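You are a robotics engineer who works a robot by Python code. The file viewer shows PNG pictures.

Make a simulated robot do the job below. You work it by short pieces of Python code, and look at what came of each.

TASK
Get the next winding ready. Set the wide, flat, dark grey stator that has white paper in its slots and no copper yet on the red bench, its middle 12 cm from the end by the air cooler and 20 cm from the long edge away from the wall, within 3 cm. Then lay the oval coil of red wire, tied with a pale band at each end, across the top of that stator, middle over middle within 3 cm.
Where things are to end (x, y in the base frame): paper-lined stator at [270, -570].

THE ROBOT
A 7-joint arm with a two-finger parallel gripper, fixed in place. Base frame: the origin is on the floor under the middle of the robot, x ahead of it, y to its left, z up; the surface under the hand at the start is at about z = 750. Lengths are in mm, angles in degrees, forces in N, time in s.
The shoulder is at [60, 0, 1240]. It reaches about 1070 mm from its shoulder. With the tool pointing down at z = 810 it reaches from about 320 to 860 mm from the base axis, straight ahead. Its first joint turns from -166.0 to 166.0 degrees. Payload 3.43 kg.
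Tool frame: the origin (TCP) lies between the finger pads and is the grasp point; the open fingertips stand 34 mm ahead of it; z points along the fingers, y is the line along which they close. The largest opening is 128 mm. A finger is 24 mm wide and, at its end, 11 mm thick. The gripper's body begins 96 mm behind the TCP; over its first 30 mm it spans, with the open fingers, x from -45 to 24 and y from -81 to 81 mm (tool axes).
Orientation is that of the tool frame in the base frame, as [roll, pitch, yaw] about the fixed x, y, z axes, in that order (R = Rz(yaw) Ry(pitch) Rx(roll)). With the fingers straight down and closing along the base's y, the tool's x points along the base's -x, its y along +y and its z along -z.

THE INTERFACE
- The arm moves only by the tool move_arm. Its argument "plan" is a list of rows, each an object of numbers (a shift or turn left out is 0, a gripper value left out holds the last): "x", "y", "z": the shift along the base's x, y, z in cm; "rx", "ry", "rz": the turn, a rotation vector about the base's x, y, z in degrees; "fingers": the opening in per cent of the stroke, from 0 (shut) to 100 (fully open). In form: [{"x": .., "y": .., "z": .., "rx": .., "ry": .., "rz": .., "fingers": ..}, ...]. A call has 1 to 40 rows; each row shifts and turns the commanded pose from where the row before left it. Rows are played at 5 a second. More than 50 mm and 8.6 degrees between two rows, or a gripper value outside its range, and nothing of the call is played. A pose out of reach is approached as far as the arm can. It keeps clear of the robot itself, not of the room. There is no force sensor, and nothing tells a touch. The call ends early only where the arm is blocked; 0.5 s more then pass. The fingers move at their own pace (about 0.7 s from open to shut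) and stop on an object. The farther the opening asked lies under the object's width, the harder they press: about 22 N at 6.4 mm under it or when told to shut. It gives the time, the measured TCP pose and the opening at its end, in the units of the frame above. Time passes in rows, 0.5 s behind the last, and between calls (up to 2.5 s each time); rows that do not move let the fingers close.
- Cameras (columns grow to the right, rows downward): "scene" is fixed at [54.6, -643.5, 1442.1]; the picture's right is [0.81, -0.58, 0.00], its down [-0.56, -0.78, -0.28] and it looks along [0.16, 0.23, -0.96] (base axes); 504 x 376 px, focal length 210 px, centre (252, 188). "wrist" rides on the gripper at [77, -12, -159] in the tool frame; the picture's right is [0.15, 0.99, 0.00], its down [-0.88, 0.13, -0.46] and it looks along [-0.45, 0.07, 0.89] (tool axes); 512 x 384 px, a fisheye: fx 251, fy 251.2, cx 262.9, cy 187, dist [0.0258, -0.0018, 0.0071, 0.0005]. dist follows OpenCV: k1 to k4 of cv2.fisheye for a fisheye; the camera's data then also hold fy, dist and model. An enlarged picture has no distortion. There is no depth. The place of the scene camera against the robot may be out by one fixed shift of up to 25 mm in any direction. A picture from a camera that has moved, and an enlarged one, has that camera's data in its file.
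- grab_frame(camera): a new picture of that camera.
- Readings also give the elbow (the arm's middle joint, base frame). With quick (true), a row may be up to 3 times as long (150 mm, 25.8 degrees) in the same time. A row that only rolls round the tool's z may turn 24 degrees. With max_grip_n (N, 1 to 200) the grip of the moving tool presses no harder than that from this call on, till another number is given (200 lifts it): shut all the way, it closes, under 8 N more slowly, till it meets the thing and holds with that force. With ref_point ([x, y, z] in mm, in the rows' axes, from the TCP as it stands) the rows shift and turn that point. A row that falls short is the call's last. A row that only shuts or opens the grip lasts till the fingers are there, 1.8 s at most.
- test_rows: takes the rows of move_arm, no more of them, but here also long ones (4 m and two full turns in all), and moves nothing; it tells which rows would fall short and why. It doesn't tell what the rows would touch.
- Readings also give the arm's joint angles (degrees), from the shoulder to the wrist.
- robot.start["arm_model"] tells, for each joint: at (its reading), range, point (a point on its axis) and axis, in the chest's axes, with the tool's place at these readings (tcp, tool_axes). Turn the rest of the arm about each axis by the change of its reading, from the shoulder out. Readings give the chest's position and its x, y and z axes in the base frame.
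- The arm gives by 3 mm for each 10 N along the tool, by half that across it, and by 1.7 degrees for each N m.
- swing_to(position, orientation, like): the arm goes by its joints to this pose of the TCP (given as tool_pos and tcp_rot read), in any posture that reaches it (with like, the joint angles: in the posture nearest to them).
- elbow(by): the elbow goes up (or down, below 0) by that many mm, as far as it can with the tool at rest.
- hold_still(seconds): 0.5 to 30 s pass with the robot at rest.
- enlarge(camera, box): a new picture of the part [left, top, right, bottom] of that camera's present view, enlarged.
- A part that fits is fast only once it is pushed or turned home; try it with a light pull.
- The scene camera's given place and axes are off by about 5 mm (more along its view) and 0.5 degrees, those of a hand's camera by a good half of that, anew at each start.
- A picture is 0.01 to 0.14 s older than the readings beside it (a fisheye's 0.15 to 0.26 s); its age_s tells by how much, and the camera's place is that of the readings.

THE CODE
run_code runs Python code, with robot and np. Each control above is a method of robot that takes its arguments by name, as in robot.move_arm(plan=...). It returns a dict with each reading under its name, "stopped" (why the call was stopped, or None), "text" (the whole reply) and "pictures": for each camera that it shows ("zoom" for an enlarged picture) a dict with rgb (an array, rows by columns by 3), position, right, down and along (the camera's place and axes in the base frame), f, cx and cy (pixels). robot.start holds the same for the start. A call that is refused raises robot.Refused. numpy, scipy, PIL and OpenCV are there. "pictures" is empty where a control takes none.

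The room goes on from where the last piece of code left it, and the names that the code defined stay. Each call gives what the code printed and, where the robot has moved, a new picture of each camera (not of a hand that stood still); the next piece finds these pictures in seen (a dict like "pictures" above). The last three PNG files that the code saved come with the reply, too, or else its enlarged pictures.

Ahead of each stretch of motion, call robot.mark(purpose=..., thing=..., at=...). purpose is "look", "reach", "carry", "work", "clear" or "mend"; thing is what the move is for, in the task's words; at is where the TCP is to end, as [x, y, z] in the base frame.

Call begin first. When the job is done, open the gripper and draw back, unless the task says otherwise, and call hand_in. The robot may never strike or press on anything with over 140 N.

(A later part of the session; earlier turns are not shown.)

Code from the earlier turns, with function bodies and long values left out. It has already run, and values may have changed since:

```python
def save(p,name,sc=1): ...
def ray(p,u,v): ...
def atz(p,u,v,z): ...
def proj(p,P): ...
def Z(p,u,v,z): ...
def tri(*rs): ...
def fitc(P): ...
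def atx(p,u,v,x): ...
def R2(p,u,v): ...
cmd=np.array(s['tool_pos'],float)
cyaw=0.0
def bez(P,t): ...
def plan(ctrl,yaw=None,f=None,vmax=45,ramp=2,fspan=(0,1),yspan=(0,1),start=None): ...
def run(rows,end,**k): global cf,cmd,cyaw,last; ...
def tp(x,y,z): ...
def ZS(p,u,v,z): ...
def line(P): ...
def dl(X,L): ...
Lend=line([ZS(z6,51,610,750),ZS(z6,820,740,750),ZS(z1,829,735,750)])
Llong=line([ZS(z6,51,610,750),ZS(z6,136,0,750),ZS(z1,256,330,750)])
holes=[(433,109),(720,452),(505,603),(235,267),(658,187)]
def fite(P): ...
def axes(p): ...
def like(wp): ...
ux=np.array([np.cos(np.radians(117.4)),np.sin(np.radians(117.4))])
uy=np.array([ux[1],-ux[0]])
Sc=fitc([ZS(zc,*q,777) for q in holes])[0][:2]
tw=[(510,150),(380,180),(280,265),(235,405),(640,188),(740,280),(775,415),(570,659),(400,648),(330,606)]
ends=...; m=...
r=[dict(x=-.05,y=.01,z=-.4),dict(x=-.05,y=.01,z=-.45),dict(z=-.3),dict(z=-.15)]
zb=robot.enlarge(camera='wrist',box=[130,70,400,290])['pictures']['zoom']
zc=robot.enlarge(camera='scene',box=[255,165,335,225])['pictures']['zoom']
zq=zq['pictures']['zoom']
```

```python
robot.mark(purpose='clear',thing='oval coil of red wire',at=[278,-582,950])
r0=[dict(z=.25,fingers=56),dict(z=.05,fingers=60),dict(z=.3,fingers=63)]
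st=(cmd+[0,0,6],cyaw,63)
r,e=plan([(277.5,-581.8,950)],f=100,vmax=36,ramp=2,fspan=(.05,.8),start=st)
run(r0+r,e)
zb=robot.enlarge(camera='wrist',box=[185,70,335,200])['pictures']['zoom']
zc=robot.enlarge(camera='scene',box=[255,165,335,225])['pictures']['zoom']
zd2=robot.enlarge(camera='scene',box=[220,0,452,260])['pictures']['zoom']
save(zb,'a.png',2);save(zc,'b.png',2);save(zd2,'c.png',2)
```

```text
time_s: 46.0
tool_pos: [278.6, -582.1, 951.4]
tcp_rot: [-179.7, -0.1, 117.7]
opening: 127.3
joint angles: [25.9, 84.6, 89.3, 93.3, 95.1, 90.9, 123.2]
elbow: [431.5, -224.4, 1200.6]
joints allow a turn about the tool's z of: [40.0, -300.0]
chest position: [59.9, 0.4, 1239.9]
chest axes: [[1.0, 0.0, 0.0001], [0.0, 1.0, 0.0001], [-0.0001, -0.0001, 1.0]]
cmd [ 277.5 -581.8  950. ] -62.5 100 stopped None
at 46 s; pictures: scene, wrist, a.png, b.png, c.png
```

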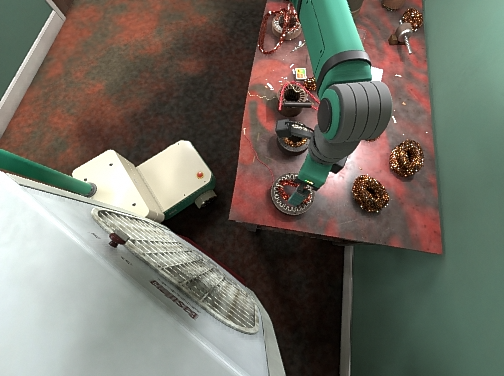

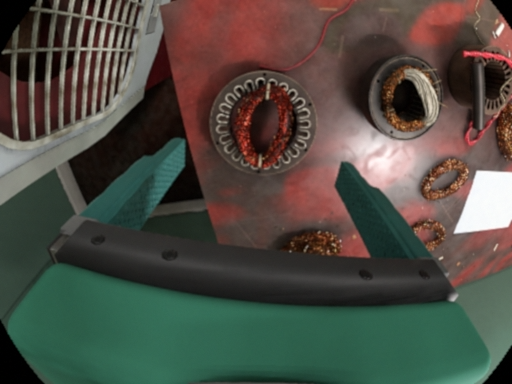

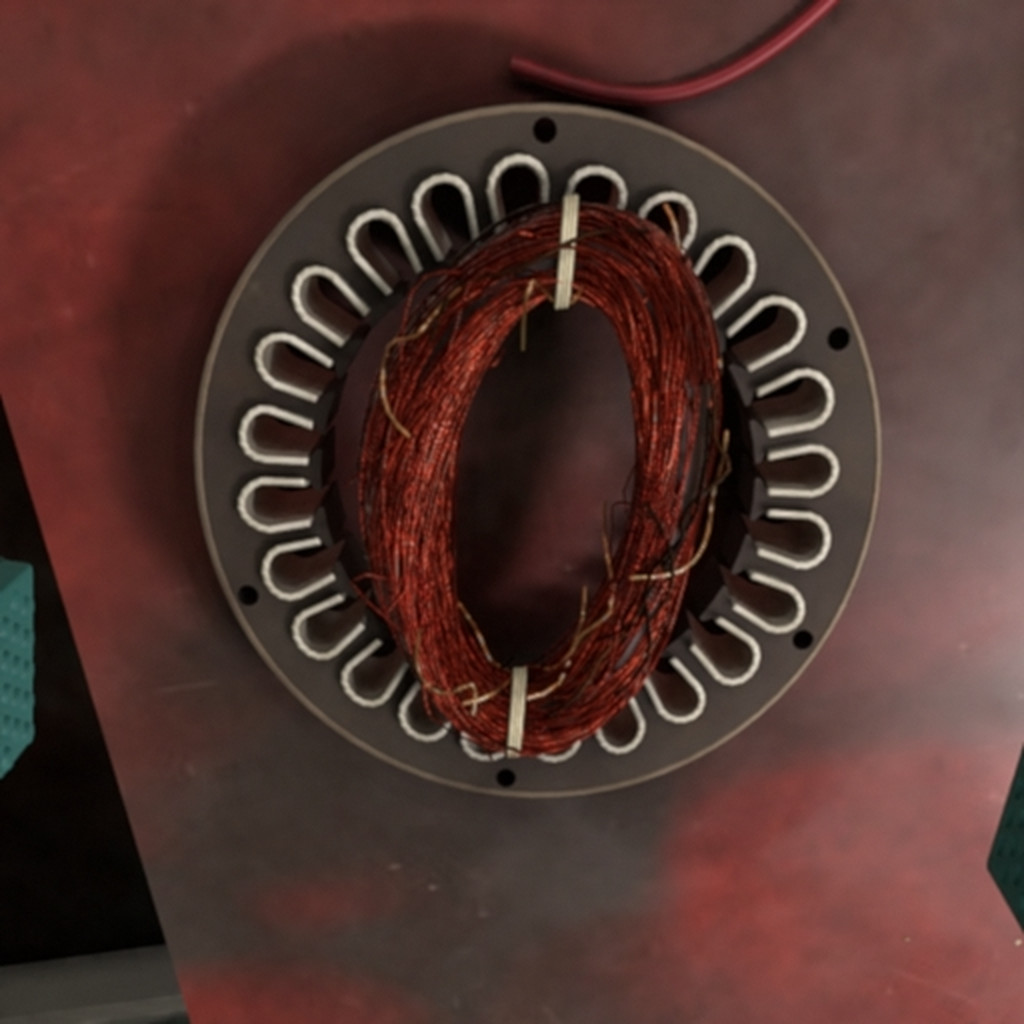

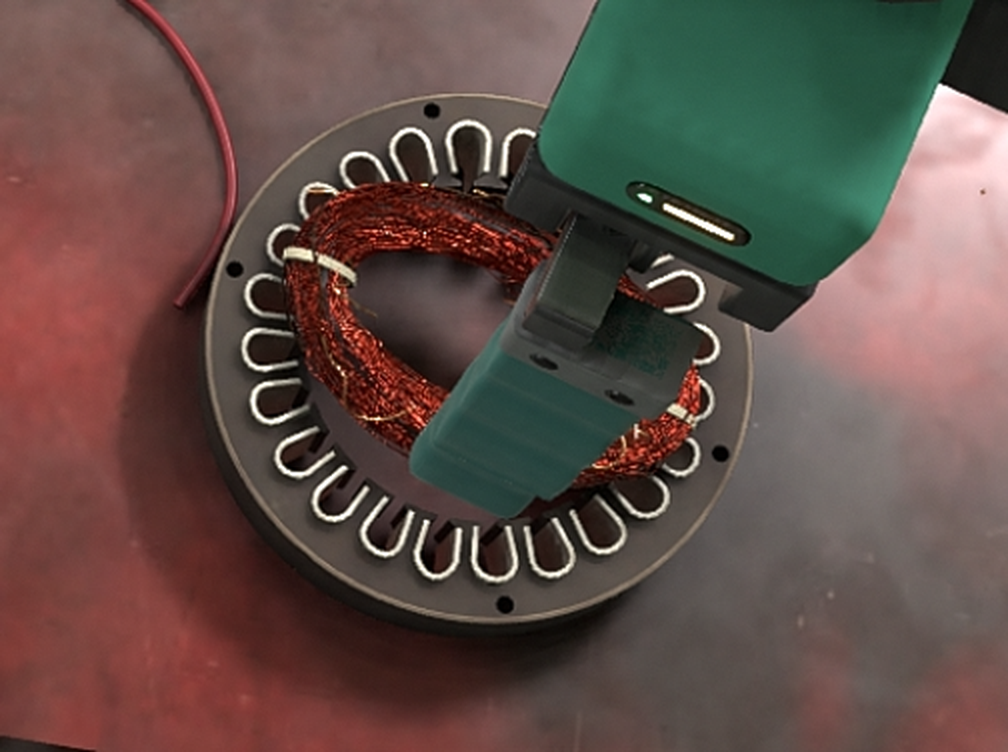

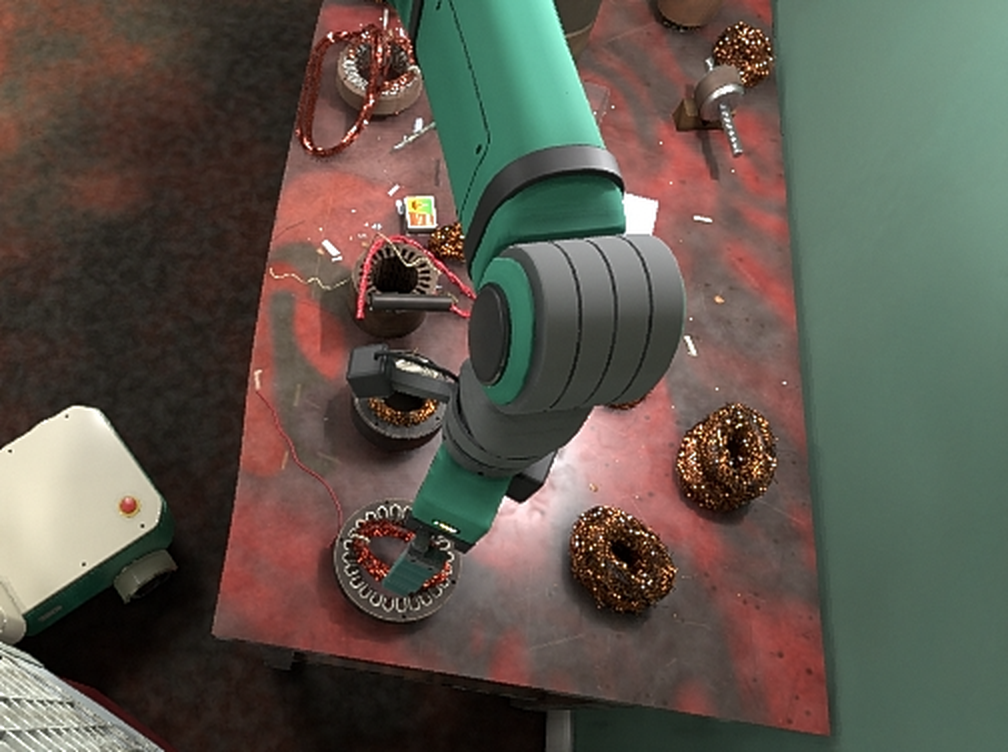

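```python
Sc=fitc([ZS(zc,*q,777) for q in [(432,110),(720,453),(505,604),(234,269)]])[0][:2]
m=(ZS(zc,283,253,786)+ZS(zc,698,421,786))[:2]/2
print('stator',Sc,'to listed',np.linalg.norm(Sc-[270,-570]),'end',dl(Sc,Lend),'long',dl(Sc,Llong),'coil offset',np.linalg.norm(m-Sc))
Sw=fitc([Z(zb,*q,778) for q in [(545,129),(839,338),(803,639),(506,778),(248,595)]])[0][:2]
mw=(Z(zb,571,196,787)+Z(zb,513,755,787))[:2]/2
print('wrist',Sw,np.linalg.norm(mw-Sw))
```

```text
stator [ 277.2 -583.2] to listed 15.047267189070102 end 115.47578688056728 long 200.21764263251777 coil offset 1.4949954050541565
wrist [ 278.8 -580.6] 0.8303899045749585
at 46 s; pictures: none, as the robot has not moved
```

Request:
hand_in()

```text
Handed in.
```

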